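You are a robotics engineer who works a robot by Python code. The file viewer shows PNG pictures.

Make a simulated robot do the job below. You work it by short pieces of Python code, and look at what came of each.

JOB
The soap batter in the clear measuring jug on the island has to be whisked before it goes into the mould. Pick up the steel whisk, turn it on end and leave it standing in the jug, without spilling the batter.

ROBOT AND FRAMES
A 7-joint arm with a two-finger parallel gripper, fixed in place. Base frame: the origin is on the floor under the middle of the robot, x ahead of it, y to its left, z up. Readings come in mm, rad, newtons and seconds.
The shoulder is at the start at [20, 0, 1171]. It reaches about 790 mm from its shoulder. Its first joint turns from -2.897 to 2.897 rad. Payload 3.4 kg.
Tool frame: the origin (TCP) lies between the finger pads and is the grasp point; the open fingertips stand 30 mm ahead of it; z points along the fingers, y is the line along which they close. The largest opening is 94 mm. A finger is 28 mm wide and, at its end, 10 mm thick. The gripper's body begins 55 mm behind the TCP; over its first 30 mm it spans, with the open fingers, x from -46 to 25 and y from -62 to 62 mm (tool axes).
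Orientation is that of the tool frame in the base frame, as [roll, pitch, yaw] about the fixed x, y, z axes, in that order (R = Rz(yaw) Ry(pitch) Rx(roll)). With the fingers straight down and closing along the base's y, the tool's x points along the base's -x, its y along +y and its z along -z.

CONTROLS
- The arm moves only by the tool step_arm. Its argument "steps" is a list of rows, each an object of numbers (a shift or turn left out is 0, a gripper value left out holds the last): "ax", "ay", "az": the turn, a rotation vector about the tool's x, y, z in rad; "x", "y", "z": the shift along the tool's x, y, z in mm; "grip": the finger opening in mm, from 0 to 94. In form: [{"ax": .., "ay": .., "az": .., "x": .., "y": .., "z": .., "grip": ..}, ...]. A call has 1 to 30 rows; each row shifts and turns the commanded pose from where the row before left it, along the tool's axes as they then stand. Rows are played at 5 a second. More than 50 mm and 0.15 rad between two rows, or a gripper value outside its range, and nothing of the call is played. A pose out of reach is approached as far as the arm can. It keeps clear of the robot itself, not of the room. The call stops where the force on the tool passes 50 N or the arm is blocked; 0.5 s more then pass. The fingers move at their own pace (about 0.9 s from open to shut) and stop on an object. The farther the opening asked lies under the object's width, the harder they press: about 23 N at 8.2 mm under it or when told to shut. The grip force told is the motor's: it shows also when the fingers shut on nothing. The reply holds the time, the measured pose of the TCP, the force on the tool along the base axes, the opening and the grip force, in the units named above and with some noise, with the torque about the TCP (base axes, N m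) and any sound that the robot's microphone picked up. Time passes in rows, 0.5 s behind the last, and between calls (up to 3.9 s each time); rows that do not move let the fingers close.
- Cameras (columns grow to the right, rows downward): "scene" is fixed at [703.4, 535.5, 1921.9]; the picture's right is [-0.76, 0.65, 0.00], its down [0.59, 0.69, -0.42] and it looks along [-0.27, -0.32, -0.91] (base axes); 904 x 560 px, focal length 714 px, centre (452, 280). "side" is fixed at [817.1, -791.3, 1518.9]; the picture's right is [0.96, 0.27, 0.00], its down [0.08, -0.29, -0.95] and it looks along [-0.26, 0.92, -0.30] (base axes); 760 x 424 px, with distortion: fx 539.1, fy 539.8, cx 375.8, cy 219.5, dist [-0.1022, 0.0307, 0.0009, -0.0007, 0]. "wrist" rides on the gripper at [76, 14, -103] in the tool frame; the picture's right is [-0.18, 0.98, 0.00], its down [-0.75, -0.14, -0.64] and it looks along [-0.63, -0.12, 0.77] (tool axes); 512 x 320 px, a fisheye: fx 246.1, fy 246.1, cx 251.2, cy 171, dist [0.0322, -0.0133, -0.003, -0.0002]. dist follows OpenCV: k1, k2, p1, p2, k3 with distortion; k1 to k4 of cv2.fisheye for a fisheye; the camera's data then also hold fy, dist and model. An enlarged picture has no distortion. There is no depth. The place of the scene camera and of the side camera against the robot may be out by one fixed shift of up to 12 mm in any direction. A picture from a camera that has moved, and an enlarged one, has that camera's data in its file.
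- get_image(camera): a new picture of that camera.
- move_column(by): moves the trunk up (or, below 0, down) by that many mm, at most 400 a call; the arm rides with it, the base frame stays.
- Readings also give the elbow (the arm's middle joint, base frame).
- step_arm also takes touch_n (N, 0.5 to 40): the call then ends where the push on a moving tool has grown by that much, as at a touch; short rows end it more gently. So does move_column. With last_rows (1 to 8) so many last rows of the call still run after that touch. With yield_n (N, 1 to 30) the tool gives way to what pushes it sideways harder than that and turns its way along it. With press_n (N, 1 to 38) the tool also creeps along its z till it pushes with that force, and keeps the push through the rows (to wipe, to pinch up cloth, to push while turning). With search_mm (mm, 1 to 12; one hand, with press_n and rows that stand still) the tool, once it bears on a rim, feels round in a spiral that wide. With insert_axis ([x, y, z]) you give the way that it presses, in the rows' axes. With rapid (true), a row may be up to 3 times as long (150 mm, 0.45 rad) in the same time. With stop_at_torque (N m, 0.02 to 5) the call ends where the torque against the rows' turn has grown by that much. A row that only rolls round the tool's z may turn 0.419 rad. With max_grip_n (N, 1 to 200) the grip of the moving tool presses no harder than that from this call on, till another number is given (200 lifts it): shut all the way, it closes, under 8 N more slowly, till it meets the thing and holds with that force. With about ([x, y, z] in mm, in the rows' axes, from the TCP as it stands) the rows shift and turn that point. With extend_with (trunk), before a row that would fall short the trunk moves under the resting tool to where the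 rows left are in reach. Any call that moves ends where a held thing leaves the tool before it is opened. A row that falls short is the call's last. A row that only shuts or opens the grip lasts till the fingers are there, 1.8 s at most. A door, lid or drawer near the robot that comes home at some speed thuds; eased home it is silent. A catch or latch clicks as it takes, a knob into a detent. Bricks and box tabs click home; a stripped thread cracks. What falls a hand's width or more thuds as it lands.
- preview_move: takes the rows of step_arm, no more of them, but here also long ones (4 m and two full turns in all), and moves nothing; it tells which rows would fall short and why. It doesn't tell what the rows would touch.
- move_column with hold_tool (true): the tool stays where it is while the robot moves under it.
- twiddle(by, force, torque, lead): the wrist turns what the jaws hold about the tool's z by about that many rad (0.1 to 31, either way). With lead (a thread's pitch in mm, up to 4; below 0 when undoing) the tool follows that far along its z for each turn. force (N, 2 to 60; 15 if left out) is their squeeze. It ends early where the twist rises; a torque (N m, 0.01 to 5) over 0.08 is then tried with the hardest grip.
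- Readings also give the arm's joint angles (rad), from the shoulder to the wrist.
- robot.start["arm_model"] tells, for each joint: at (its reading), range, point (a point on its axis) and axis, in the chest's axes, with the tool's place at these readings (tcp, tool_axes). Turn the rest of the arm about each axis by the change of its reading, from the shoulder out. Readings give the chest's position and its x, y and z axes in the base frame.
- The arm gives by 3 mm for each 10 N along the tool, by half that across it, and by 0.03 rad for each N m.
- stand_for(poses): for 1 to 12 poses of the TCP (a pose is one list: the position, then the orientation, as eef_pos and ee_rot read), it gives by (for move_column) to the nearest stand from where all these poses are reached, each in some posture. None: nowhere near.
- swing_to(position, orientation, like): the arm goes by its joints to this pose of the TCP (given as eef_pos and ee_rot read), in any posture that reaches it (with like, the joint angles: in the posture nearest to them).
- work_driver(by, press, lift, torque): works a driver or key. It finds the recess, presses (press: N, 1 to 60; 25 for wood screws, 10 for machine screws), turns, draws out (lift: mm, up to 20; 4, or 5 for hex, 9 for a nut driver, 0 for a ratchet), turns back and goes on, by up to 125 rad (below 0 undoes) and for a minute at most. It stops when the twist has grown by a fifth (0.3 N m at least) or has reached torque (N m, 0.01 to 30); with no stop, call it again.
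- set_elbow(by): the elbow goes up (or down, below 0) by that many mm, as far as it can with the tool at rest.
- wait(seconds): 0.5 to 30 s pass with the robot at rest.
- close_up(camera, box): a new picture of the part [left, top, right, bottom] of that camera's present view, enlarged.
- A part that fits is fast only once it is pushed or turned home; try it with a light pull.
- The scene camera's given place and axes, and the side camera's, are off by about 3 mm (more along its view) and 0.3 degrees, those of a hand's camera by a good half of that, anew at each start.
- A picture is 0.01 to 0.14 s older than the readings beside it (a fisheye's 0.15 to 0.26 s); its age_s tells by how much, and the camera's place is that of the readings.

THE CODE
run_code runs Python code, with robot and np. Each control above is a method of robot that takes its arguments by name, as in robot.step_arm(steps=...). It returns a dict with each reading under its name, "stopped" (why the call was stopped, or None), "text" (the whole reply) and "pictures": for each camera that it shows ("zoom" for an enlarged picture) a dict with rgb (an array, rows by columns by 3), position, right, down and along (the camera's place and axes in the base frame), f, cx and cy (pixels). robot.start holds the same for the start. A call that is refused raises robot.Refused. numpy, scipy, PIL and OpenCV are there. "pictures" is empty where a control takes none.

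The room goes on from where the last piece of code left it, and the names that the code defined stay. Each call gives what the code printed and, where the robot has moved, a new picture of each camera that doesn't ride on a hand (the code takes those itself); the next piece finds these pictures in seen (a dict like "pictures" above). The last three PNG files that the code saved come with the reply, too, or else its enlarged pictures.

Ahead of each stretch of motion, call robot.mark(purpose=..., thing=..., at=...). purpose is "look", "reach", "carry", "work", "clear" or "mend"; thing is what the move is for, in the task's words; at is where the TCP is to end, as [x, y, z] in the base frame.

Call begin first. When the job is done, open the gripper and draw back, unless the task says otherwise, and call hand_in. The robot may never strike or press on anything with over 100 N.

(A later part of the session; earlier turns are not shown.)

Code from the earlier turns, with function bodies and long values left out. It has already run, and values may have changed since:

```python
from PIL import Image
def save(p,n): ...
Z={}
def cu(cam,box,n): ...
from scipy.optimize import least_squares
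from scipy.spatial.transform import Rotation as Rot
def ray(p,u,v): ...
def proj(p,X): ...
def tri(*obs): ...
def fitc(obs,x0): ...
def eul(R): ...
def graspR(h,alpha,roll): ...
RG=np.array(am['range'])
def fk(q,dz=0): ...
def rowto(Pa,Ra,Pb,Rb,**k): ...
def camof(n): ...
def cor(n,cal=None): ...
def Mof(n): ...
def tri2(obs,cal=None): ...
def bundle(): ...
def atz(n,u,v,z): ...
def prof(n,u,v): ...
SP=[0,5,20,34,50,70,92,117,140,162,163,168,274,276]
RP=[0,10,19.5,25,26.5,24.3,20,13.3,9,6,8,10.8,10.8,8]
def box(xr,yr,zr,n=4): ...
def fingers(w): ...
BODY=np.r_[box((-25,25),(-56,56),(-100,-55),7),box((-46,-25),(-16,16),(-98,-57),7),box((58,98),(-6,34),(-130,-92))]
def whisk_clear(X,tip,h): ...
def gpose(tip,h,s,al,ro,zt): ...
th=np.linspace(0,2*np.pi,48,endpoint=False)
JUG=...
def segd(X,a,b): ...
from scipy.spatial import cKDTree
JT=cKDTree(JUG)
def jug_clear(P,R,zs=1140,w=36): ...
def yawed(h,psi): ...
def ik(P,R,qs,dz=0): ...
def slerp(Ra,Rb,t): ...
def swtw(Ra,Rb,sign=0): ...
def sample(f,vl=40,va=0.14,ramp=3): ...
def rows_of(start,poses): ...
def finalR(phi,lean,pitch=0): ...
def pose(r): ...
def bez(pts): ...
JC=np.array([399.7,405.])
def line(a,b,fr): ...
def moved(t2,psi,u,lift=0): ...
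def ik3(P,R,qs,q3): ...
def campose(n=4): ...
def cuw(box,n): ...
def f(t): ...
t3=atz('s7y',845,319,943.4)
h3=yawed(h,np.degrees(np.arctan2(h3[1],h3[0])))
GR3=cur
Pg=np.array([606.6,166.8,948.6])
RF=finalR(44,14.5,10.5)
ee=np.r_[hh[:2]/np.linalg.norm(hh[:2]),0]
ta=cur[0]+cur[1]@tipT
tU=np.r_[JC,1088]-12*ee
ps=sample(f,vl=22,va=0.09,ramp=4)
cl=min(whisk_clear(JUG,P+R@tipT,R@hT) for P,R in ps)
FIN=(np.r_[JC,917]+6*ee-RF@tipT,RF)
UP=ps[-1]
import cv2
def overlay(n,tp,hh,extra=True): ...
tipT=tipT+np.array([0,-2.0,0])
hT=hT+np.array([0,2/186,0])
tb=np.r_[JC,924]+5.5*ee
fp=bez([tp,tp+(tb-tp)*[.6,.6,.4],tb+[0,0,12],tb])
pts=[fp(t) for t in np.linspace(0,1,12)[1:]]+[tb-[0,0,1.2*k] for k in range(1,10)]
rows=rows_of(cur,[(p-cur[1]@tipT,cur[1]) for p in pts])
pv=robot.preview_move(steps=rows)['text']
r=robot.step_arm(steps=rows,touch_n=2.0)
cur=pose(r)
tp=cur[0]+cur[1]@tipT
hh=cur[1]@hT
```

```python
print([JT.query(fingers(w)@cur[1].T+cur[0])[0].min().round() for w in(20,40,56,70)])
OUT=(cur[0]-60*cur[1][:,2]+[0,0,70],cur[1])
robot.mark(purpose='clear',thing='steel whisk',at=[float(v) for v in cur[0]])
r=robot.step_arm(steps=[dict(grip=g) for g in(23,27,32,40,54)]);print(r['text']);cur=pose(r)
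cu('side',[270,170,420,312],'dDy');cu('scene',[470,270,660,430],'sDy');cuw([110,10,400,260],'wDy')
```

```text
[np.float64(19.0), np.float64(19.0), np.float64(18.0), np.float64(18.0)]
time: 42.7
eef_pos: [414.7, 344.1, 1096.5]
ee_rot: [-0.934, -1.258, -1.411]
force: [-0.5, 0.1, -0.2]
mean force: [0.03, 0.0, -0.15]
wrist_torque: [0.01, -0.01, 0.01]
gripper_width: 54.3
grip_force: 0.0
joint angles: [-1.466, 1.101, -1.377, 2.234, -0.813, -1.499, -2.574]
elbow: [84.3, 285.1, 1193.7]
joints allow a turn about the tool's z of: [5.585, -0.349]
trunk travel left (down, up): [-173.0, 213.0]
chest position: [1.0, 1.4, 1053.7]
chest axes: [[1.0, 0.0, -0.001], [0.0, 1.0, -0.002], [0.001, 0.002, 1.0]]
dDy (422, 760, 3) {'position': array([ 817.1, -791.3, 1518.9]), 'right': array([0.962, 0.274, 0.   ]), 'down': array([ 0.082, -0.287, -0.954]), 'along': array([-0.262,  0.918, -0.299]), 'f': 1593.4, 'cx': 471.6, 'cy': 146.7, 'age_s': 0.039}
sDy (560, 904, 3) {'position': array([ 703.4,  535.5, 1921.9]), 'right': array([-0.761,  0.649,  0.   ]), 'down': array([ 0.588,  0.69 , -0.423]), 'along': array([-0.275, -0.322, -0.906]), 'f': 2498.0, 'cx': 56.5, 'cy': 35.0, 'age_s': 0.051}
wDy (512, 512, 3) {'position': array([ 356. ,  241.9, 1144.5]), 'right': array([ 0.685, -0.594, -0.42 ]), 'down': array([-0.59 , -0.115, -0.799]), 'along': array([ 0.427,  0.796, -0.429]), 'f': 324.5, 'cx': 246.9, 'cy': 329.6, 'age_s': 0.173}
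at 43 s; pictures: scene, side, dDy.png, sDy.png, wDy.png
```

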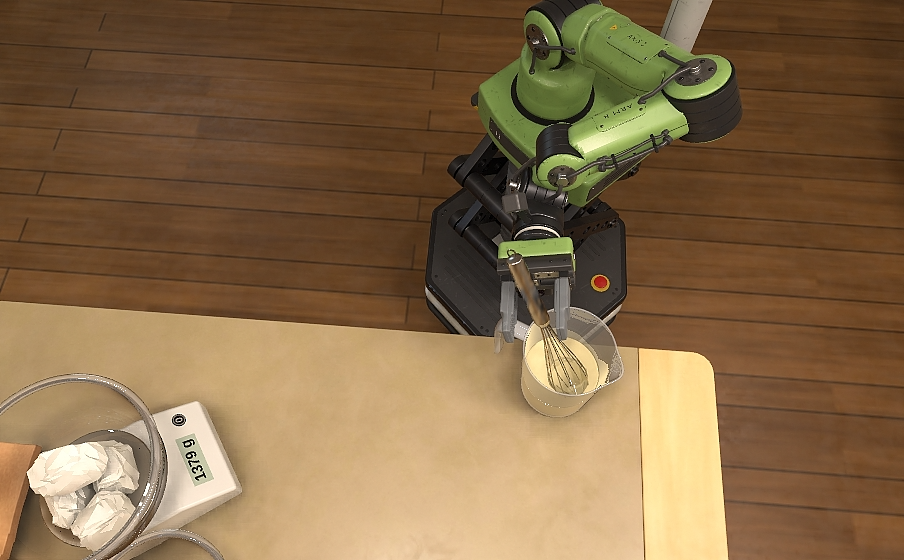

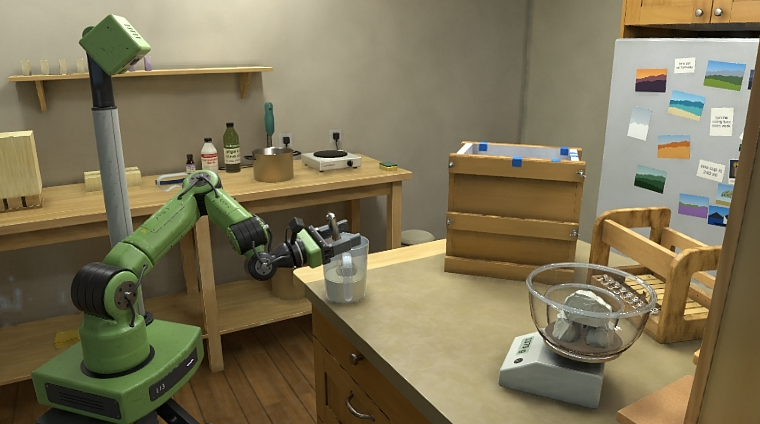

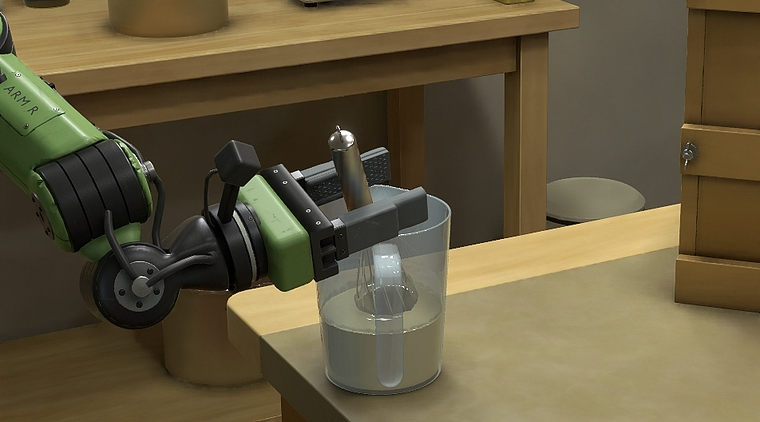

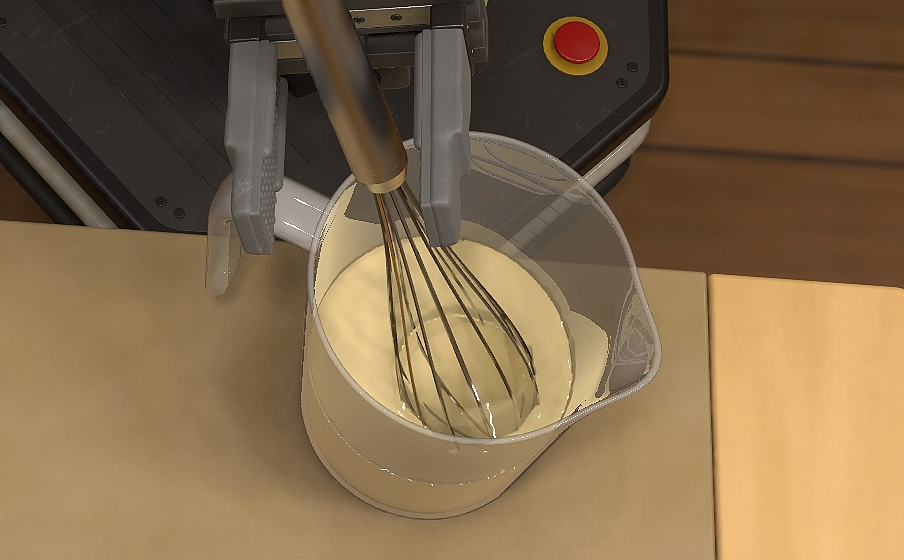

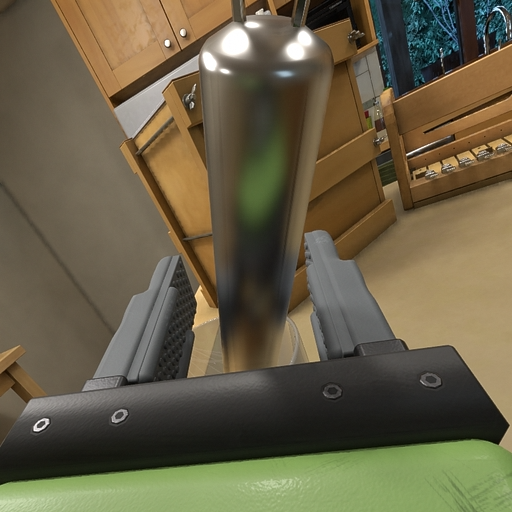

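```python
cu('side',[285,195,400,312],'dEy');cu('scene',[470,235,660,430],'sEy');cuw([110,0,400,260],'wEy')
```

```text
dEy (422, 760, 3) {'position': array([ 817.1, -791.3, 1518.9]), 'right': array([0.962, 0.274, 0.   ]), 'down': array([ 0.082, -0.287, -0.954]), 'along': array([-0.262,  0.918, -0.299]), 'f': 1936.0, 'cx': 500.2, 'cy': 88.0, 'age_s': 0.042}
sEy (560, 904, 3) {'position': array([ 703.4,  535.5, 1921.9]), 'right': array([-0.761,  0.649,  0.   ]), 'down': array([ 0.588,  0.69 , -0.423]), 'along': array([-0.275, -0.322, -0.906]), 'f': 2049.7, 'cx': 127.5, 'cy': 129.2, 'age_s': 0.05}
wEy (512, 512, 3) {'position': array([ 356. ,  242. , 1144.5]), 'right': array([ 0.686, -0.594, -0.42 ]), 'down': array([-0.59 , -0.115, -0.799]), 'along': array([ 0.427,  0.796, -0.429]), 'f': 315.9, 'cx': 246.7, 'cy': 340.3, 'age_s': 0.182}
at 48 s; pictures: dEy.png, sEy.png, wEy.png
```

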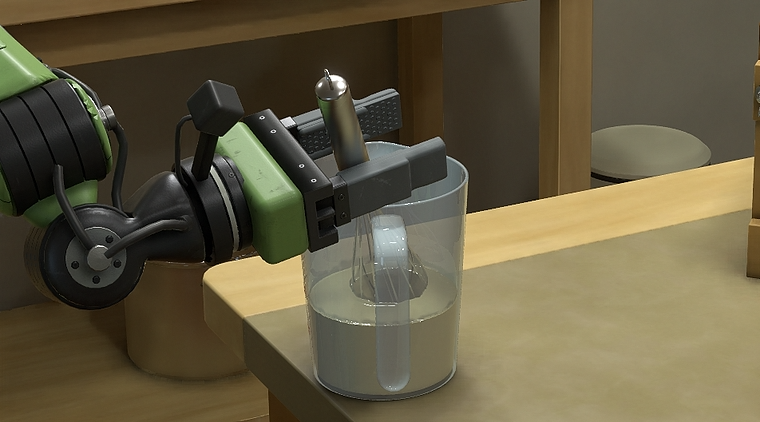

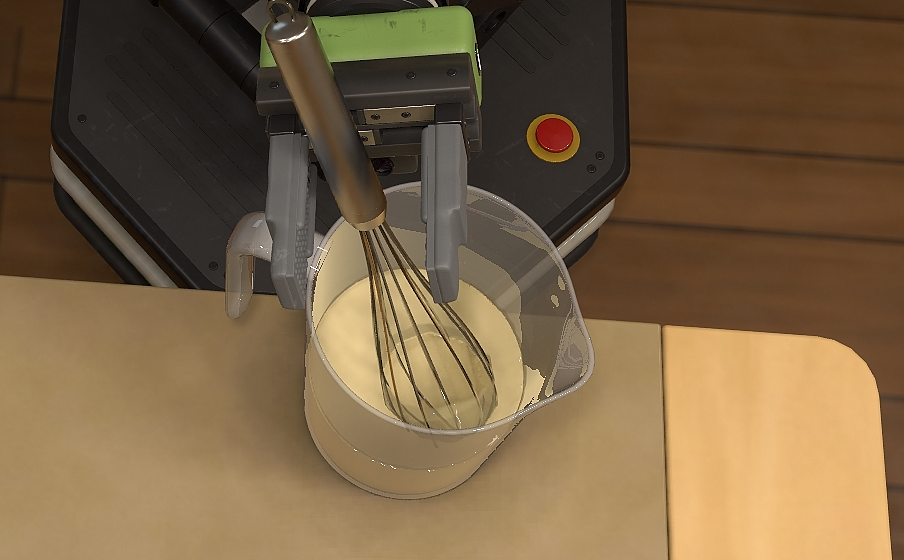

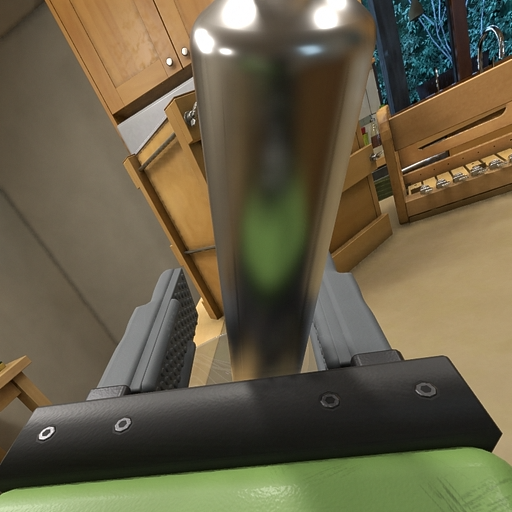

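```python
def cq(cam,box,n):
    p=robot.close_up(camera=cam,box=box)['pictures']['zoom'];Z[n]=p if cam!='wrist' else dict(p,position=cur[0]+cur[1]@[76,14,-103]);return p
cq('scene',[440,235,660,430],'sF0')
zh=np.r_[cur[1][:2,2],0];zh/=np.linalg.norm(zh)
tg=(cur[0]-40*zh+6*cur[1][:,1]+[0,0,6],cur[1]@Rot.from_rotvec([0,0,.12]).as_matrix())
rows=rows_of(cur,line(cur,tg,[.25,.65,1]));rows[-1]['grip']=0;rows+=[dict(grip=0),{}]
robot.mark(purpose='mend',thing='steel whisk',at=[float(v) for v in tg[0]+[0,0,55]])
r=robot.step_arm(steps=rows);print(r['text']);cur=pose(r)
cq('scene',[440,235,660,430],'sF1')
if not r['stopped'] and 16<r['gripper_width']<27:
    r=robot.step_arm(steps=rows_of(cur,line(cur,(cur[0]+[0,0,55],cur[1]),[.04,.12,.25,.4,.55,.7,.85,.95,1])));print(r['text']);cur=pose(r)
cq('scene',[440,235,660,430],'sF2');cq('side',[270,170,420,320],'dF2');cq('wrist',[110,0,400,260],'wF2')
Image.fromarray(np.concatenate([Z[n]['rgb'][:,150:750] for n in('sF0','sF1','sF2')],1).astype('uint8')).save('sF.png');save(Z['dF2'],'dF2.png');save(Z['wF2'],'wF2.png')
for n in('sF2','dF2','wF2'):print(n,[Z[n][k] for k in('f','cx','cy')])
```

```text
time: 53.4
eef_pos: [389.9, 311.6, 1103.2]
ee_rot: [-1.092, -1.15, -1.249]
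force: [0.4, 0.9, 0.8]
mean force: [-0.35, -0.15, 0.09]
wrist_torque: [0.01, 0.0, -0.01]
gripper_width: 23.4
grip_force: 22.7
joint angles: [-1.597, 1.319, -1.583, 2.403, -0.469, -1.593, -1.84]
elbow: [45.7, 311.4, 1132.1]
joints allow a turn about the tool's z of: [5.236, -1.396]
trunk travel left (down, up): [-173.0, 213.0]
chest position: [0.8, 1.4, 1053.6]
chest axes: [[1.0, 0.0, -0.0008], [0.0, 1.0, -0.002], [0.0008, 0.002, 1.0]]
time: 55.6
eef_pos: [388.7, 312.1, 1154.3]
ee_rot: [-1.097, -1.156, -1.24]
force: [0.3, -0.5, -0.6]
wrist_torque: [0.01, -0.03, 0.03]
gripper_width: 22.8
grip_force: 23.3
joint angles: [-1.642, 1.386, -1.635, 2.37, 0.283, -1.508, -1.012]
elbow: [32.5, 316.3, 1115.5]
joints allow a turn about the tool's z of: [4.363, -2.269]
trunk travel left (down, up): [-173.0, 213.0]
chest position: [0.8, 1.5, 1053.6]
chest axes: [[1.0, 0.0, -0.0008], [0.0, 1.0, -0.0021], [0.0008, 0.0021, 1.0]]
sF2 [2049.7, 170.6, 129.2]
dF2 [1507.5, 466.7, 138.8]
wF2 [315.9, 246.7, 340.3]
at 56 s; pictures: scene, side, sF.png, dF2.png, wF2.png
```

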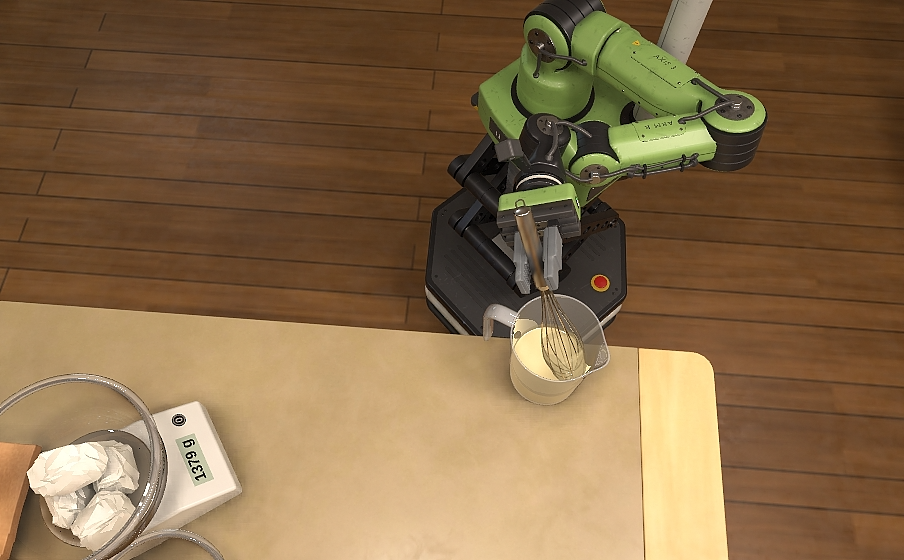

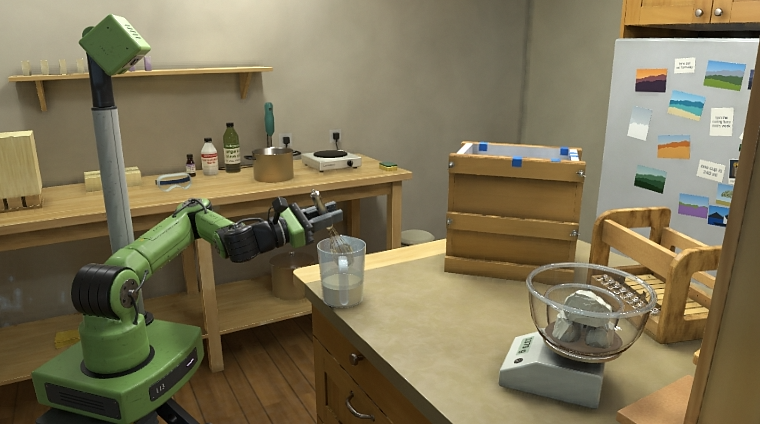

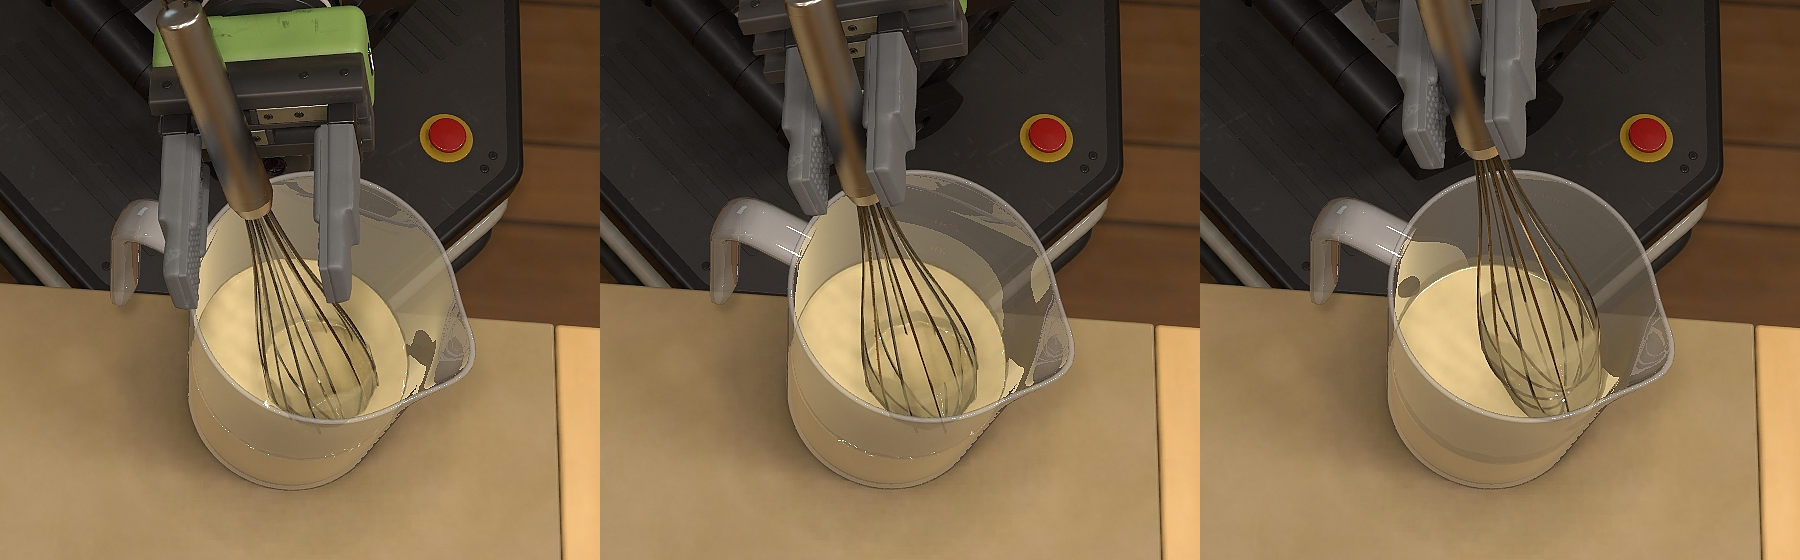

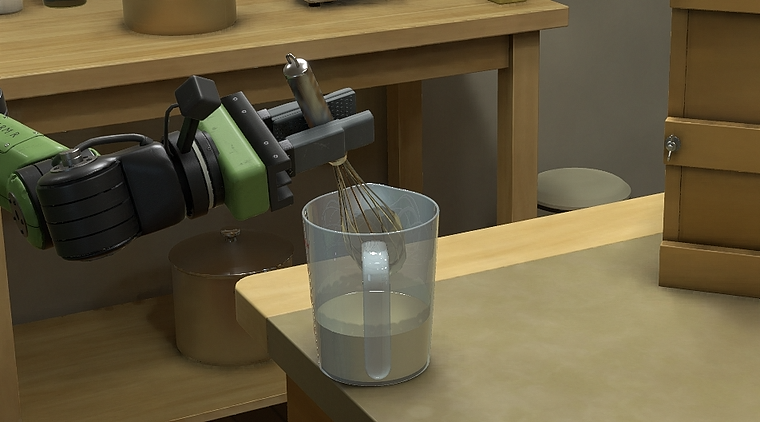

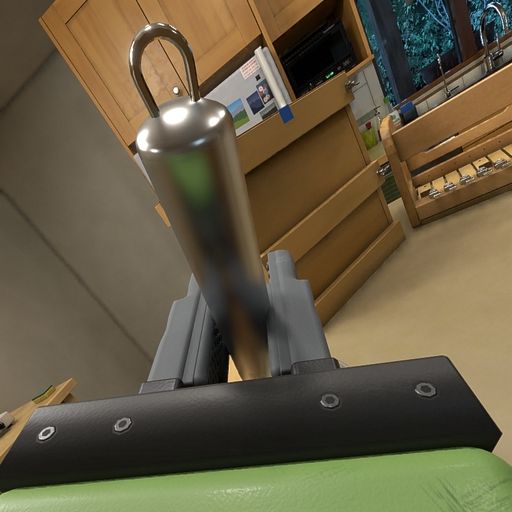

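```python
cu('scene',[455,270,650,420],'sG');cu('side',[285,175,400,318],'dG');cu('scene',[470,180,620,310],'sG2')
```

```text
sG (560, 904, 3) {'position': array([ 703.4,  535.5, 1921.9]), 'right': array([-0.761,  0.649,  0.   ]), 'down': array([ 0.588,  0.69 , -0.423]), 'along': array([-0.275, -0.322, -0.906]), 'f': 2664.6, 'cx': 76.8, 'cy': 37.3, 'age_s': 0.023}
dG (422, 760, 3) {'position': array([ 817.1, -791.3, 1518.9]), 'right': array([0.962, 0.274, 0.   ]), 'down': array([ 0.082, -0.287, -0.954]), 'along': array([-0.262,  0.918, -0.299]), 'f': 1583.5, 'cx': 478.4, 'cy': 130.9, 'age_s': 0.04}
sG2 (560, 904, 3) {'position': array([ 703.4,  535.5, 1921.9]), 'right': array([-0.761,  0.649,  0.   ]), 'down': array([ 0.588,  0.69 , -0.423]), 'along': array([-0.275, -0.322, -0.906]), 'f': 3074.5, 'cx': 51.4, 'cy': 430.8, 'age_s': 0.023}
at 56 s; pictures: sG.png, dG.png, sG2.png
```

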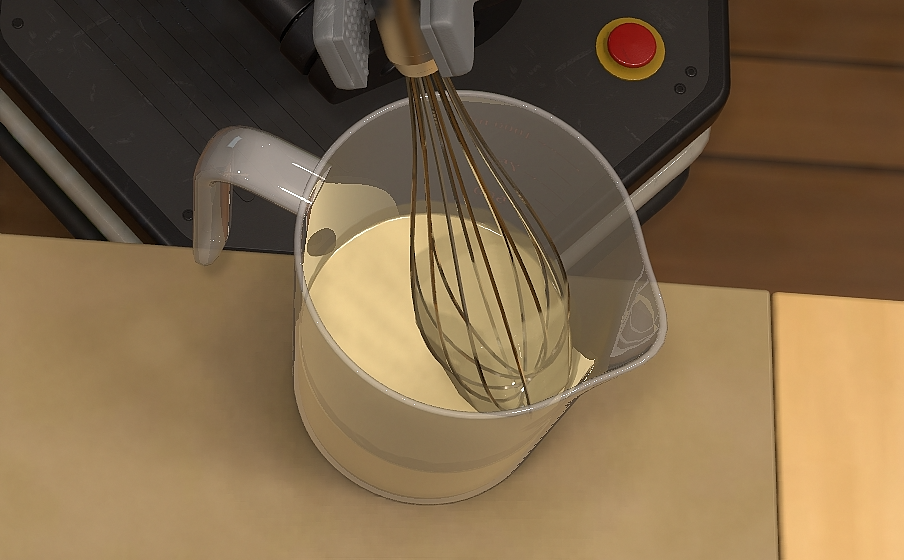

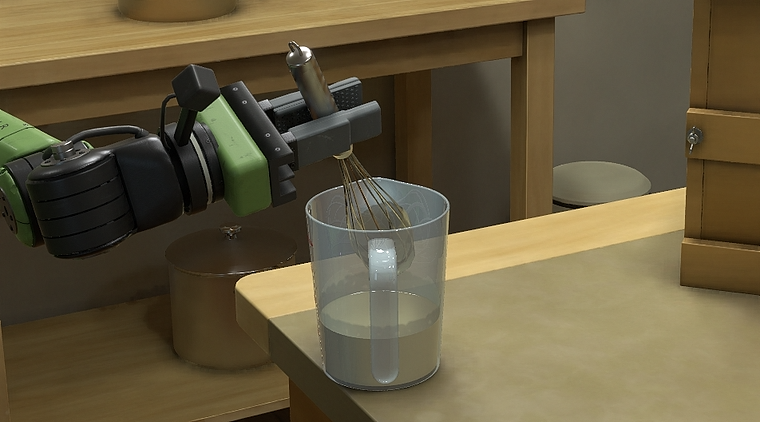

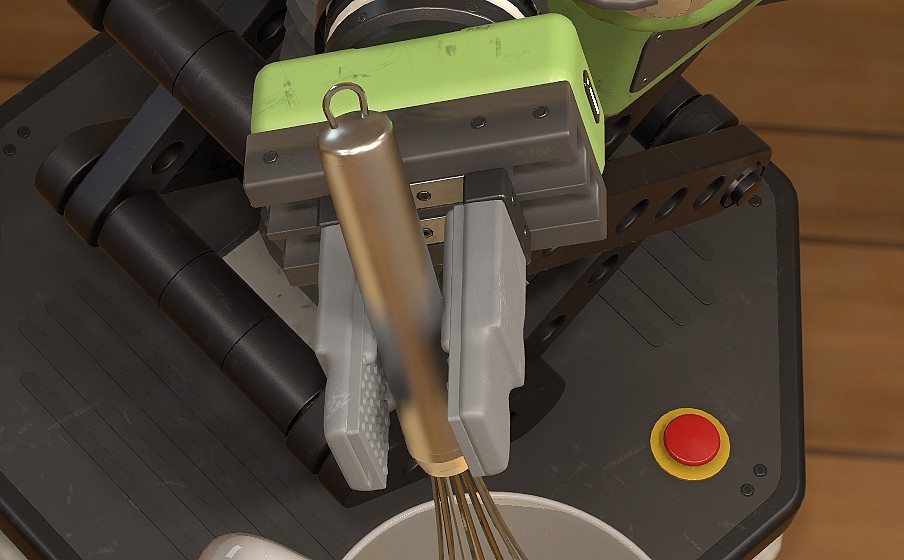

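```python
rs=[(299,245),(312,190),(350,133),(400,102),(470,94),(530,109),(580,140),(620,190),(312,310),(350,365),(410,403),(470,416),(520,411)]
rd=[(306,208),(318,222),(345,229),(380,231),(420,226),(443,216),(449,205),(435,191),(320,194)]
bs=[(294,385),(305,428),(335,465),(385,495),(440,504),(480,494),(502,480)]
bd=[(323,370),(338,384),(360,389),(385,390),(415,386),(436,374)]
print(fitc([('sG',rs),('dG',rd)],[400,400,1050,55]))
print(fitc([('sG',bs),('dG',bd)],[400,400,900,50]))
print(fitc([('sG',[(312,285),(345,243),(390,219),(430,213)]),('dG',[(320,315),(340,331),(365,338),(410,336),(435,324),(350,294),(410,294)])],[400,400,950,50]))
print('handle',tri2([('sG',205,261),('dG',385,383)]))
top,e=tri2([('sG2',350,121),('dG',297,54),('wF2',177,110)]);print(top,e)
nkk,e=tri2([('sG2',441,458),('dG',343,152)]);print(nkk,e)
hh=(top-nkk)/np.linalg.norm(top-nkk);print(np.linalg.norm(top-nkk),hh,np.degrees(np.arccos(hh[2])),top-276*hh)
print(cur[1].T@hh,cur[1].T@(top-cur[0]),cur[1].T@(nkk-cur[0]))
overlay('sG',top-276*hh,hh,False);overlay('dG',top-276*hh,hh,False)
print('earlier',tri2([('sEy',286,21),('dEy',329,85)]),tri2([('sEy',286,21),('wEy',284,-8)]))
for n,uv in(('sDy',(381,176)),('sEy',(367,217)),('sF0',(404,207)),('sF1',(411,196))):print(n,atz(n,*uv,1062))
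```

```text
(array([ 400.966,  376.876, 1059.623,   58.786]), array([-0.3, -1.1, -0.1,  0.7, -0. , -0.5, -0.7, -0.9,  0.1,  0.4,  0.1,
       -0. , -0.3,  1.2,  1.2, -0.4, -0.8,  0.4,  0.6, -0. ,  0.1,  0.4]))
(array([400.72 , 376.601, 914.85 ,  50.246]), array([-0.2,  0.2, -0.7, -0.8,  0.2,  0.2, -0.2,  0.2,  0.7, -0.9, -1. ,
        1.3,  1. ]))
(array([401.445, 375.824, 962.35 ,  50.116]), array([-0.5, -0.3,  0.3,  0.9,  1.4, -3. , -0.7,  1.8,  1. ,  1.2, -2.2]))
handle (array([437.253, 290.977, 942.065]), array([ 2.683,  0.505, -0.862, -2.683, -0.505,  0.862]))
[ 379.221  266.368 1215.758] [-0.111 -0.335  0.179 -0.124  0.206  0.908  0.235  0.13  -1.087]
[ 390.041  328.318 1121.135] [ 0.449  0.101 -0.205 -0.449 -0.101  0.205]
113.61572626304483 [-0.095 -0.545  0.833] 33.608312057984776 [405.507 416.859 985.894]
[ 0.958 -0.026 -0.287] [ 72.437  -0.191 -26.67 ] [-36.359   2.739   5.941]
earlier (array([ 403.944,  270.963, 1161.647]), array([-4.22 , -0.953,  2.056,  4.22 ,  0.953, -2.056])) (array([ 396.504,  269.546, 1158.234]), array([ 1.017, -1.414,  0.077, -1.017,  1.414, -0.077]))
sDy [ 397.981  350.165 1062.   ]
sEy [ 397.819  332.477 1062.   ]
sF0 [ 396.557  327.111 1062.   ]
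sF1 [ 390.43   325.226 1062.   ]
at 56 s; pictures: sG.png, dG.png
```

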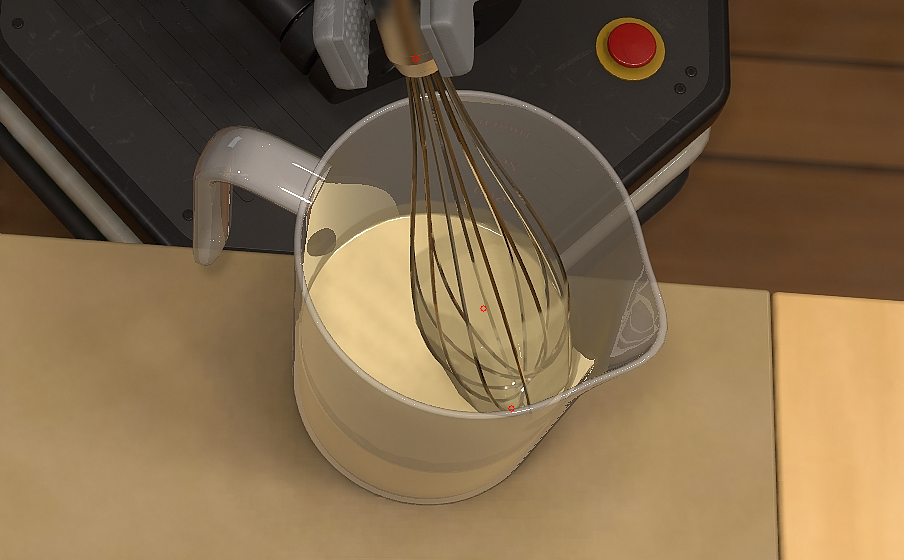

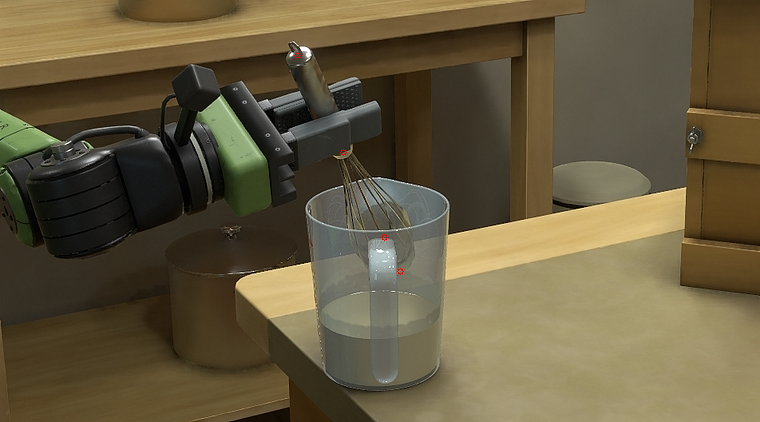

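```python
JC0=JC.copy();JC=np.array([400.9,376.8]);JUG=JUG+np.r_[JC-[399.4,404.5],-1];JT=cKDTree(JUG)
hT=np.array([.958,0,-.287]);hT/=np.linalg.norm(hT);tipT=np.array([-36.2,1.2,5.9])-163*hT
aT=np.degrees(np.arctan2(-hT[2],hT[0]))
def gaps(P,R):
    tp=P+R@tipT;hh=R@hT;u=np.cross(hh,[1,0,0]);u/=np.linalg.norm(u);v=np.cross(hh,u)
    ss=np.arange(0,200,2.);X=np.concatenate([tp+hh*s+np.interp(s,SP,RP)*(np.outer(np.cos(th),u)+np.outer(np.sin(th),v)) for s in ss])
    X=X[X[:,2]<1061];g=48+(X[:,2]-918)*.0577-np.linalg.norm(X[:,:2]-JC,axis=1);side=(X[:,:2]-JC)@hh[:2]>0
    return [round(float(g[m].min()),1) if m.any() else None for m in(~side,side)],round(float(X[:,2].min()),1)
print(aT,gaps(*cur))
for phi in(35,45,55):
    RM=finalR(phi,0,-(30+aT));eM=np.array([np.cos(np.radians(phi)),np.sin(np.radians(phi)),0])
    bT=tipT+45*hT;b0=cur[0]+cur[1]@bT;b1=np.r_[JC,1018]-11*eM
    fb=bez([b0,np.r_[JC,1030],b1])
    def f(t):
        R=slerp(cur[1],RM,t);return fb(t)-R@bT,R
    ps=sample(f,vl=14,va=0.07,ramp=3)
    FM=(np.r_[JC,919]-39*eM-RM@tipT,RM)
    print(phi,len(ps),[gaps(*p) for p in ps[::3]],gaps(*FM),[JT.query(X@RM.T+FM[0])[0].min().round() for X in(BODY,fingers(22),fingers(50))])
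    print(robot.preview_move(steps=rows_of(cur,ps+[FM,(FM[0]-80*RM[:,2],RM)]))['text'])
    q=np.array(r['joint angles'])
    for i,(P,R) in enumerate(ps+[FM]):
        qp=q.copy()
        s=least_squares(lambda q:np.r_[fk(q,-117)[0]-P,300*Rot.from_matrix(fk(q,-117)[1].T@R).as_rotvec(),q-qp],np.clip(qp,RG[:,0]+.001,RG[:,1]-.001),bounds=(RG[:,0],RG[:,1]));q=s.x
        if i%4==0 or i==len(ps):print('  ',q.round(2),fk(q,-117)[2][3].round(),[round(segd(JUG,*fk(q,-117)[2][k:k+2])) for k in(3,4,5)])
```

```text
16.677293931643277 ([3.3, 26.2], 986.3)
35 19 [([4.3, 26.5], 986.2), ([11.7, 28.0], 985.4), ([19.3, 28.6], 983.2), ([23.2, 28.1], 981.4), ([21.6, 27.4], 980.1), ([15.9, 26.1], 979.3), ([12.4, 23.2], 978.5)] ([3.5, 0.9], 918.5) [np.float64(51.0), np.float64(10.0), np.float64(12.0)]
would fall short: row 12, 13, 14, 15, 16, 17, 18, 19, 20, 21 (row 12: joint 3, 6 at its end (1 is at the shoulder); short by 6.0 mm and 0.052 rad; another posture of the arm reaches the last pose; with extend_with the robot looks for a place from which the rows are in reach)
   [-1.63  1.42 -1.64  2.36  0.39 -1.51 -0.88] [  37.  320. 1104.] [200, 200, 148]
   [-1.31  1.73 -2.03  2.19  1.04 -1.74  0.25] [ 131.  302. 1019.] [170, 172, 156]
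   [-1.11  1.7  -2.34  1.88  1.15 -1.97  0.6 ] [ 185.  278. 1036.] [150, 169, 169]
   [-0.94  1.64 -2.57  1.46  1.15 -2.01  0.81] [ 227.  249. 1062.] [136, 171, 174]
   [-0.78  1.43 -2.57  0.83  1.47 -2.01  1.19] [ 257.  208. 1128.] [159, 191, 180]
   [-0.83  1.6  -2.57  0.98  1.47 -2.01  1.15] [ 253.  225. 1074.] [110, 130, 122]
45 19 [([4.3, 26.5], 986.2), ([11.8, 28.1], 985.3), ([19.6, 28.7], 983.0), ([23.8, 27.9], 981.2), ([21.9, 27.2], 980.0), ([15.9, 26.2], 979.2), ([12.4, 23.2], 978.5)] ([3.5, 0.9], 918.5) [np.float64(51.0), np.float64(10.0), np.float64(12.0)]
would fall short: row 14, 15, 16, 17, 18, 19, 20, 21 (row 14: joint 3, 6 at its end (1 is at the shoulder); short by 7.0 mm and 0.07 rad; another posture of the arm reaches the last pose; with extend_with the robot looks for a place from which the rows are in reach)
   [-1.63  1.42 -1.64  2.36  0.38 -1.51 -0.89] [  37.  320. 1105.] [200, 200, 148]
   [-1.34  1.7  -2.    2.19  0.96 -1.74  0.11] [ 125.  305. 1026.] [170, 171, 156]
   [-1.13  1.69 -2.29  1.88  1.05 -1.95  0.41] [ 180.  281. 1040.] [150, 166, 169]
   [-0.96  1.65 -2.57  1.52  0.92 -2.01  0.52] [ 220.  255. 1058.] [137, 172, 179]
   [-0.8   1.4  -2.57  0.77  1.47 -2.01  1.11] [ 252.  211. 1138.] [164, 195, 186]
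   [-0.83  1.55 -2.57  0.88  1.47 -2.01  1.07] [ 250.  225. 1090.] [116, 137, 133]
55 19 [([4.3, 26.5], 986.2), ([11.9, 28.1], 985.2), ([19.8, 28.8], 982.8), ([24.5, 27.6], 981.0), ([22.2, 27.4], 979.8), ([16.0, 26.3], 979.2), ([12.4, 23.2], 978.5)] ([3.5, 0.9], 918.5) [np.float64(51.0), np.float64(10.0), np.float64(13.0)]
would fall short: row 19, 20, 21 (row 19: joint 3 at its end (1 is at the shoulder); short by 4.0 mm and 0.017 rad; another posture of the arm reaches the last pose; with extend_with the robot looks for a place from which the rows are in reach)
   [-1.62  1.42 -1.64  2.36  0.37 -1.52 -0.9 ] [  37.  320. 1105.] [200, 200, 148]
   [-1.35  1.67 -1.97  2.18  0.87 -1.74 -0.03] [ 120.  308. 1035.] [170, 171, 156]
   [-1.16  1.66 -2.23  1.88  0.95 -1.94  0.23] [ 174.  285. 1046.] [151, 164, 169]
   [-1.    1.63 -2.49  1.53  0.82 -2.01  0.3 ] [ 213.  260. 1062.] [138, 169, 180]
   [-0.87  1.49 -2.57  1.01  1.04 -2.    0.56] [ 239.  233. 1109.] [146, 180, 189]
   [-0.84  1.53 -2.46  0.84  1.47 -2.01  0.9 ] [ 249.  225. 1095.] [115, 133, 135]
at 56 s; pictures: scene, side
```

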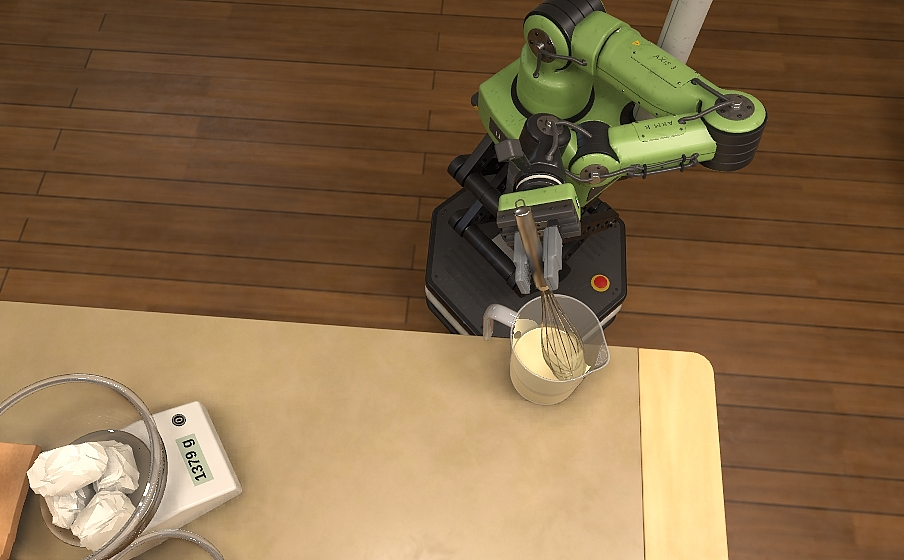

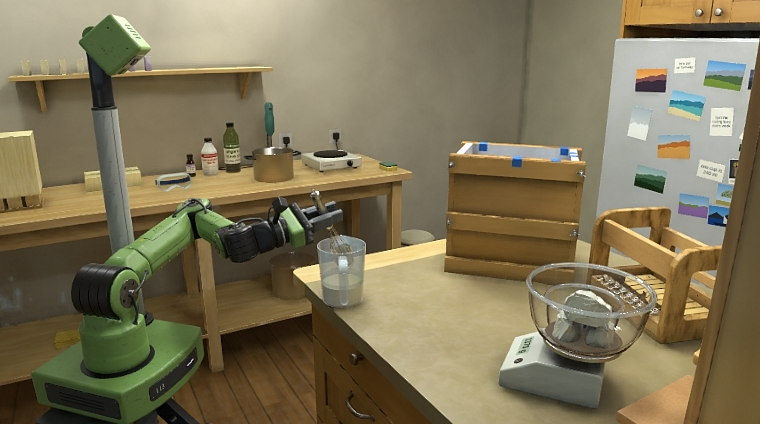

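```python
def mk(phi,tw,lean=30):
    RM=finalR(phi,0,-(lean+aT));hh=RM@hT;RM=Rot.from_rotvec(hh*np.radians(tw)).as_matrix()@RM
    eM=np.array([np.cos(np.radians(phi)),np.sin(np.radians(phi)),0])
    bT=tipT+45*hT;b0=cur[0]+cur[1]@bT;b1=np.r_[JC,1018]-11*eM;fb=bez([b0,np.r_[JC,1030],b1])
    def f(t):
        R=slerp(cur[1],RM,t);return fb(t)-R@bT,R
    return sample(f,vl=14,va=0.07,ramp=3),(np.r_[JC,919]-39*eM-RM@tipT,RM),eM
def track(ps,q,dz):
    out=[]
    for P,R in ps:
        qp=q.copy()
        def res(q):
            p,rr,_=fk(q,dz);return np.r_[p-P,300*Rot.from_matrix(rr.T@R).as_rotvec(),q-qp,.6*((q-RG.mean(1))/(RG[:,1]-RG[:,0])*2)**4]
        q=least_squares(res,np.clip(qp,RG[:,0]+.001,RG[:,1]-.001),bounds=(RG[:,0],RG[:,1])).x;out.append(q)
    return np.array(out)
for phi,tw in[(62,0),(70,0),(55,10),(55,20),(45,20),(45,30),(35,30),(35,40),(20,40),(20,50),(0,60)]:
    ps,FM,eM=mk(phi,tw);RM=FM[1]
    ext=line(ps[-1],FM,[.5,1])+[(FM[0]-80*RM[:,2],RM)]
    Q=track(ps+ext,np.array(r['joint angles']),-117)
    print(phi,tw,[JT.query(X@RM.T+FM[0])[0].min().round() for X in(BODY,fingers(22),fingers(36),fingers(50))],round(np.linalg.norm(ps[-1][0]-205*RM[:,2]-[21,1,1054])),Q[len(ps)-1].round(2),np.minimum(Q-RG[:,0],RG[:,1]-Q).min(0).round(2),robot.preview_move(steps=rows_of(cur,ps+ext))['text'][:100])
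```

```text
62 0 [np.float64(51.0), np.float64(10.0), np.float64(11.0), np.float64(13.0)] 527 [-0.86  1.46 -2.55  0.91  0.94 -1.97  0.39] [1.24 0.43 0.01 0.21 0.   0.   2.07] would fall short: row 23 (row 23: joint 3, 6 at its end (1 is at the shoulder); short by 81.0 mm and
70 0 [np.float64(51.0), np.float64(10.0), np.float64(11.0), np.float64(13.0)] 531 [-0.89  1.47 -2.51  0.95  0.78 -1.99  0.12] [1.23 0.37 0.   0.21 0.52 0.   2.06] would fall short: row 24 (row 24: joint 3, 6 at its end (1 is at the shoulder); short by 81.0 mm and
55 10 [np.float64(46.0), np.float64(10.0), np.float64(11.0), np.float64(13.0)] 534 [-0.84  1.45 -2.48  0.87  0.88 -1.95  0.33] [1.24 0.45 0.08 0.21 0.   0.   2.07] would fall short: row 23 (row 23: joint 3, 6 at its end (1 is at the shoulder); short by 77.0 mm and
55 20 [np.float64(42.0), np.float64(10.0), np.float64(10.0), np.float64(12.0)] 547 [-0.82  1.43 -2.39  0.82  0.66 -1.95  0.04] [1.24 0.4  0.   0.21 0.6  0.   2.06] would fall short: row 23 (row 23: joint 3, 6 at its end (1 is at the shoulder); short by 80.0 mm and
45 20 [np.float64(42.0), np.float64(9.0), np.float64(10.0), np.float64(12.0)] 535 [-0.82  1.45 -2.43  0.87  0.85 -1.95  0.33] [1.24 0.47 0.14 0.21 0.   0.   2.08] would fall short: row 22 (row 22: joint 3, 6 at its end (1 is at the shoulder); short by 73.0 mm and
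45 30 [np.float64(34.0), np.float64(10.0), np.float64(11.0), np.float64(12.0)] 547 [-0.81  1.43 -2.33  0.83  0.63 -1.94  0.03] [1.24 0.41 0.03 0.21 0.63 0.   2.06] would fall short: row 23 (row 23: joint 3, 6 at its end (1 is at the shoulder); short by 79.0 mm and
35 30 [np.float64(34.0), np.float64(9.0), np.float64(10.0), np.float64(12.0)] 531 [-0.83  1.46 -2.36  0.93  0.8  -1.96  0.29] [1.24 0.48 0.21 0.21 0.   0.   2.07] would fall short: row 22 (row 22: joint 6 at its end (1 is at the shoulder); short by 74.0 mm and 0.
35 40 [np.float64(27.0), np.float64(10.0), np.float64(10.0), np.float64(12.0)] 543 [-0.81  1.45 -2.27  0.9   0.56 -1.95 -0.02] [1.24 0.41 0.11 0.21 0.66 0.   2.06] would fall short: row 22 (row 22: joint 6 at its end (1 is at the shoulder); short by 80.0 mm and 0.
20 40 [np.float64(27.0), np.float64(10.0), np.float64(10.0), np.float64(12.0)] 515 [-0.86  1.51 -2.31  1.1   0.79 -1.98  0.34] [1.24 0.39 0.   0.21 0.55 0.   2.09] would fall short: row 20 (row 20: joint 3, 6 at its end (1 is at the shoulder); short by 69.0 mm and
20 50 [np.float64(22.0), np.float64(9.0), np.float64(10.0), np.float64(12.0)] 524 [-0.86  1.49 -2.21  1.08  0.59 -1.98  0.04] [1.24 0.4  0.15 0.21 0.66 0.   2.06] would fall short: row 21 (row 21: joint 6 at its end (1 is at the shoulder); short by 81.0 mm and 0.
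0 60 [np.float64(19.0), np.float64(10.0), np.float64(12.0), np.float64(14.0)] 486 [-0.93  1.54 -2.16  1.35  0.7  -2.    0.2 ] [1.24 0.32 0.14 0.21 0.62 0.   2.08] would fall short: row 18 (row 18: joint 6 at its end (1 is at the shoulder); short by 68.0 mm and 0.
at 56 s; pictures: scene, side
```

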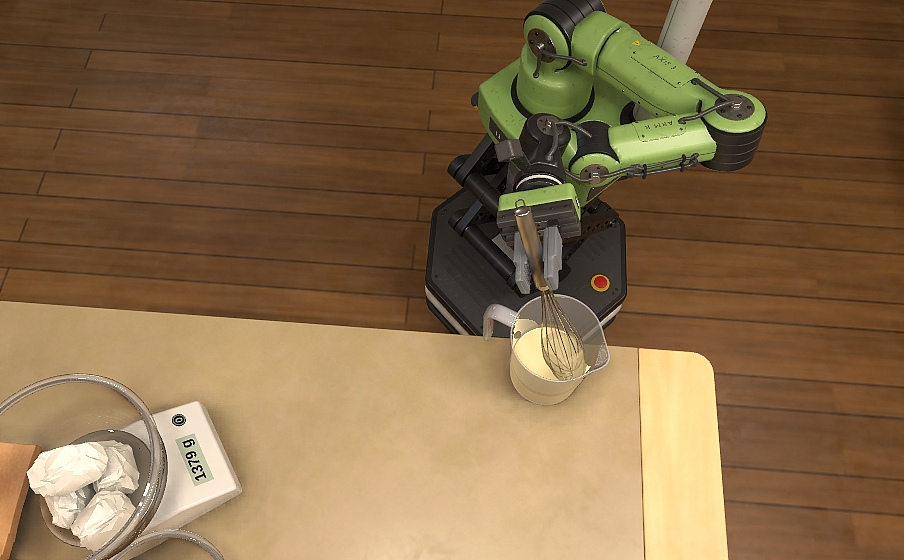

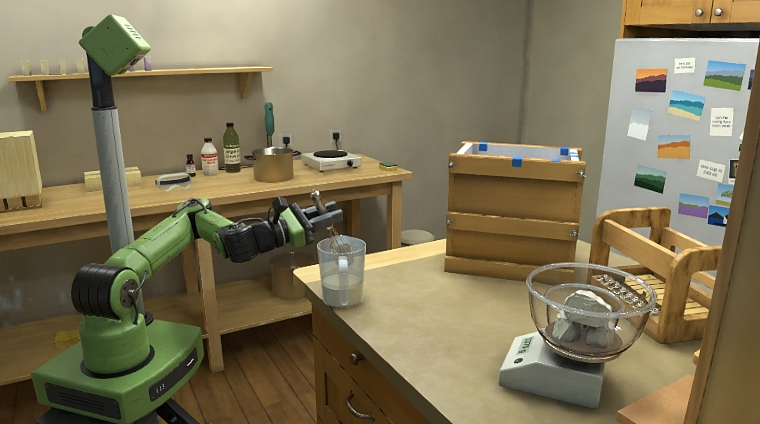

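```python
for phi,tw in[(50,0),(50,10),(45,20)]:
  for up in(120,170):
    ps,FM,eM=mk(phi,tw);RM=FM[1];k=len(ps)//2
    ext=line(ps[-1],FM,[.25,.5,.75,1])+line(FM,(FM[0]-90*RM[:,2],RM),[.3,.6,1])
    Q=track(ps[:k+1],np.array(r['joint angles']),-117)
    for d in np.linspace(0,up,6)[1:]:Q=np.r_[Q,track([ps[k]],Q[-1],-117+d)]
    m=len(Q);Q=np.r_[Q,track(ps[k+1:]+ext,Q[-1],-117+up)]
    print(phi,tw,up,'mid',Q[k].round(2),Q[m-1].round(2),'\n  top',Q[-8].round(2),'fin',Q[-4].round(2),'out',Q[-1].round(2),np.minimum(Q-RG[:,0],RG[:,1]-Q).min(0).round(2),fk(Q[-4],-117+up)[2][3].round())
```

```text
50 0 120 mid [-1.12  1.65 -2.29  1.79  1.05 -1.99  0.38] [-1.27  1.87 -1.97  2.    1.1  -1.8   0.19] 
  top [-0.94  1.81 -2.54  1.28  1.12 -1.97  0.61] fin [-0.97  1.96 -2.49  1.39  1.19 -1.91  0.61] out [-1.02  1.99 -2.57  1.72  0.64 -2.01  0.13] [1.24 0.06 0.   0.21 0.28 0.   2.1 ] [ 212.  243. 1079.]
50 0 170 mid [-1.12  1.65 -2.29  1.79  1.05 -1.99  0.38] [-1.32  1.95 -1.83  2.03  1.14 -1.69  0.15] 
  top [-0.94  1.93 -2.53  1.34  1.17 -1.89  0.63] fin [-0.93  2.06 -2.52  1.38  1.32 -1.8   0.76] out [-1.07  2.06 -2.47  1.75  0.74 -2.01  0.16] [1.24 0.   0.03 0.21 0.14 0.   2.1 ] [ 214.  227. 1098.]
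50 10 120 mid [-1.14  1.6  -2.18  1.77  0.96 -1.99  0.2 ] [-1.3   1.77 -1.83  1.98  0.98 -1.83 -0.08] 
  top [-0.97  1.77 -2.36  1.27  1.   -1.97  0.32] fin [-1.01  1.9  -2.27  1.37  1.07 -1.92  0.3 ] out [-0.98  1.96 -2.57  1.65  0.3  -2.01 -0.24] [1.24 0.07 0.   0.21 0.4  0.   2.08] [ 207.  251. 1090.]
50 10 170 mid [-1.14  1.6  -2.18  1.77  0.96 -1.99  0.2 ] [-1.35  1.81 -1.66  2.01  1.   -1.74 -0.2 ] 
  top [-0.99  1.88 -2.31  1.33  1.06 -1.91  0.32] fin [-1.01  2.02 -2.26  1.39  1.13 -1.82  0.33] out [-1.03  2.06 -2.48  1.73  0.32 -2.01 -0.28] [1.24 0.   0.08 0.21 0.34 0.   2.08] [ 202.  240. 1105.]
45 20 120 mid [-1.14  1.57 -2.11  1.77  0.9  -1.99  0.11] [-1.29  1.72 -1.76  1.97  0.91 -1.85 -0.21] 
  top [-0.96  1.75 -2.25  1.25  0.91 -1.97  0.17] fin [-1.02  1.87 -2.15  1.35  0.98 -1.94  0.14] out [-0.94  1.94 -2.57  1.58  0.06 -2.01 -0.45] [1.24 0.09 0.   0.21 0.48 0.   2.08] [ 209.  252. 1099.]
45 20 170 mid [-1.14  1.57 -2.11  1.77  0.9  -1.99  0.11] [-1.34  1.74 -1.58  1.99  0.91 -1.77 -0.36] 
  top [-0.99  1.85 -2.19  1.3   0.97 -1.92  0.16] fin [-1.02  1.97 -2.11  1.36  1.05 -1.85  0.15] out [-0.97  2.06 -2.52  1.68  0.01 -2.01 -0.54] [1.24 0.   0.04 0.21 0.42 0.   2.08] [ 203.  244. 1116.]
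at 56 s; pictures: none, as the robot has not moved
```

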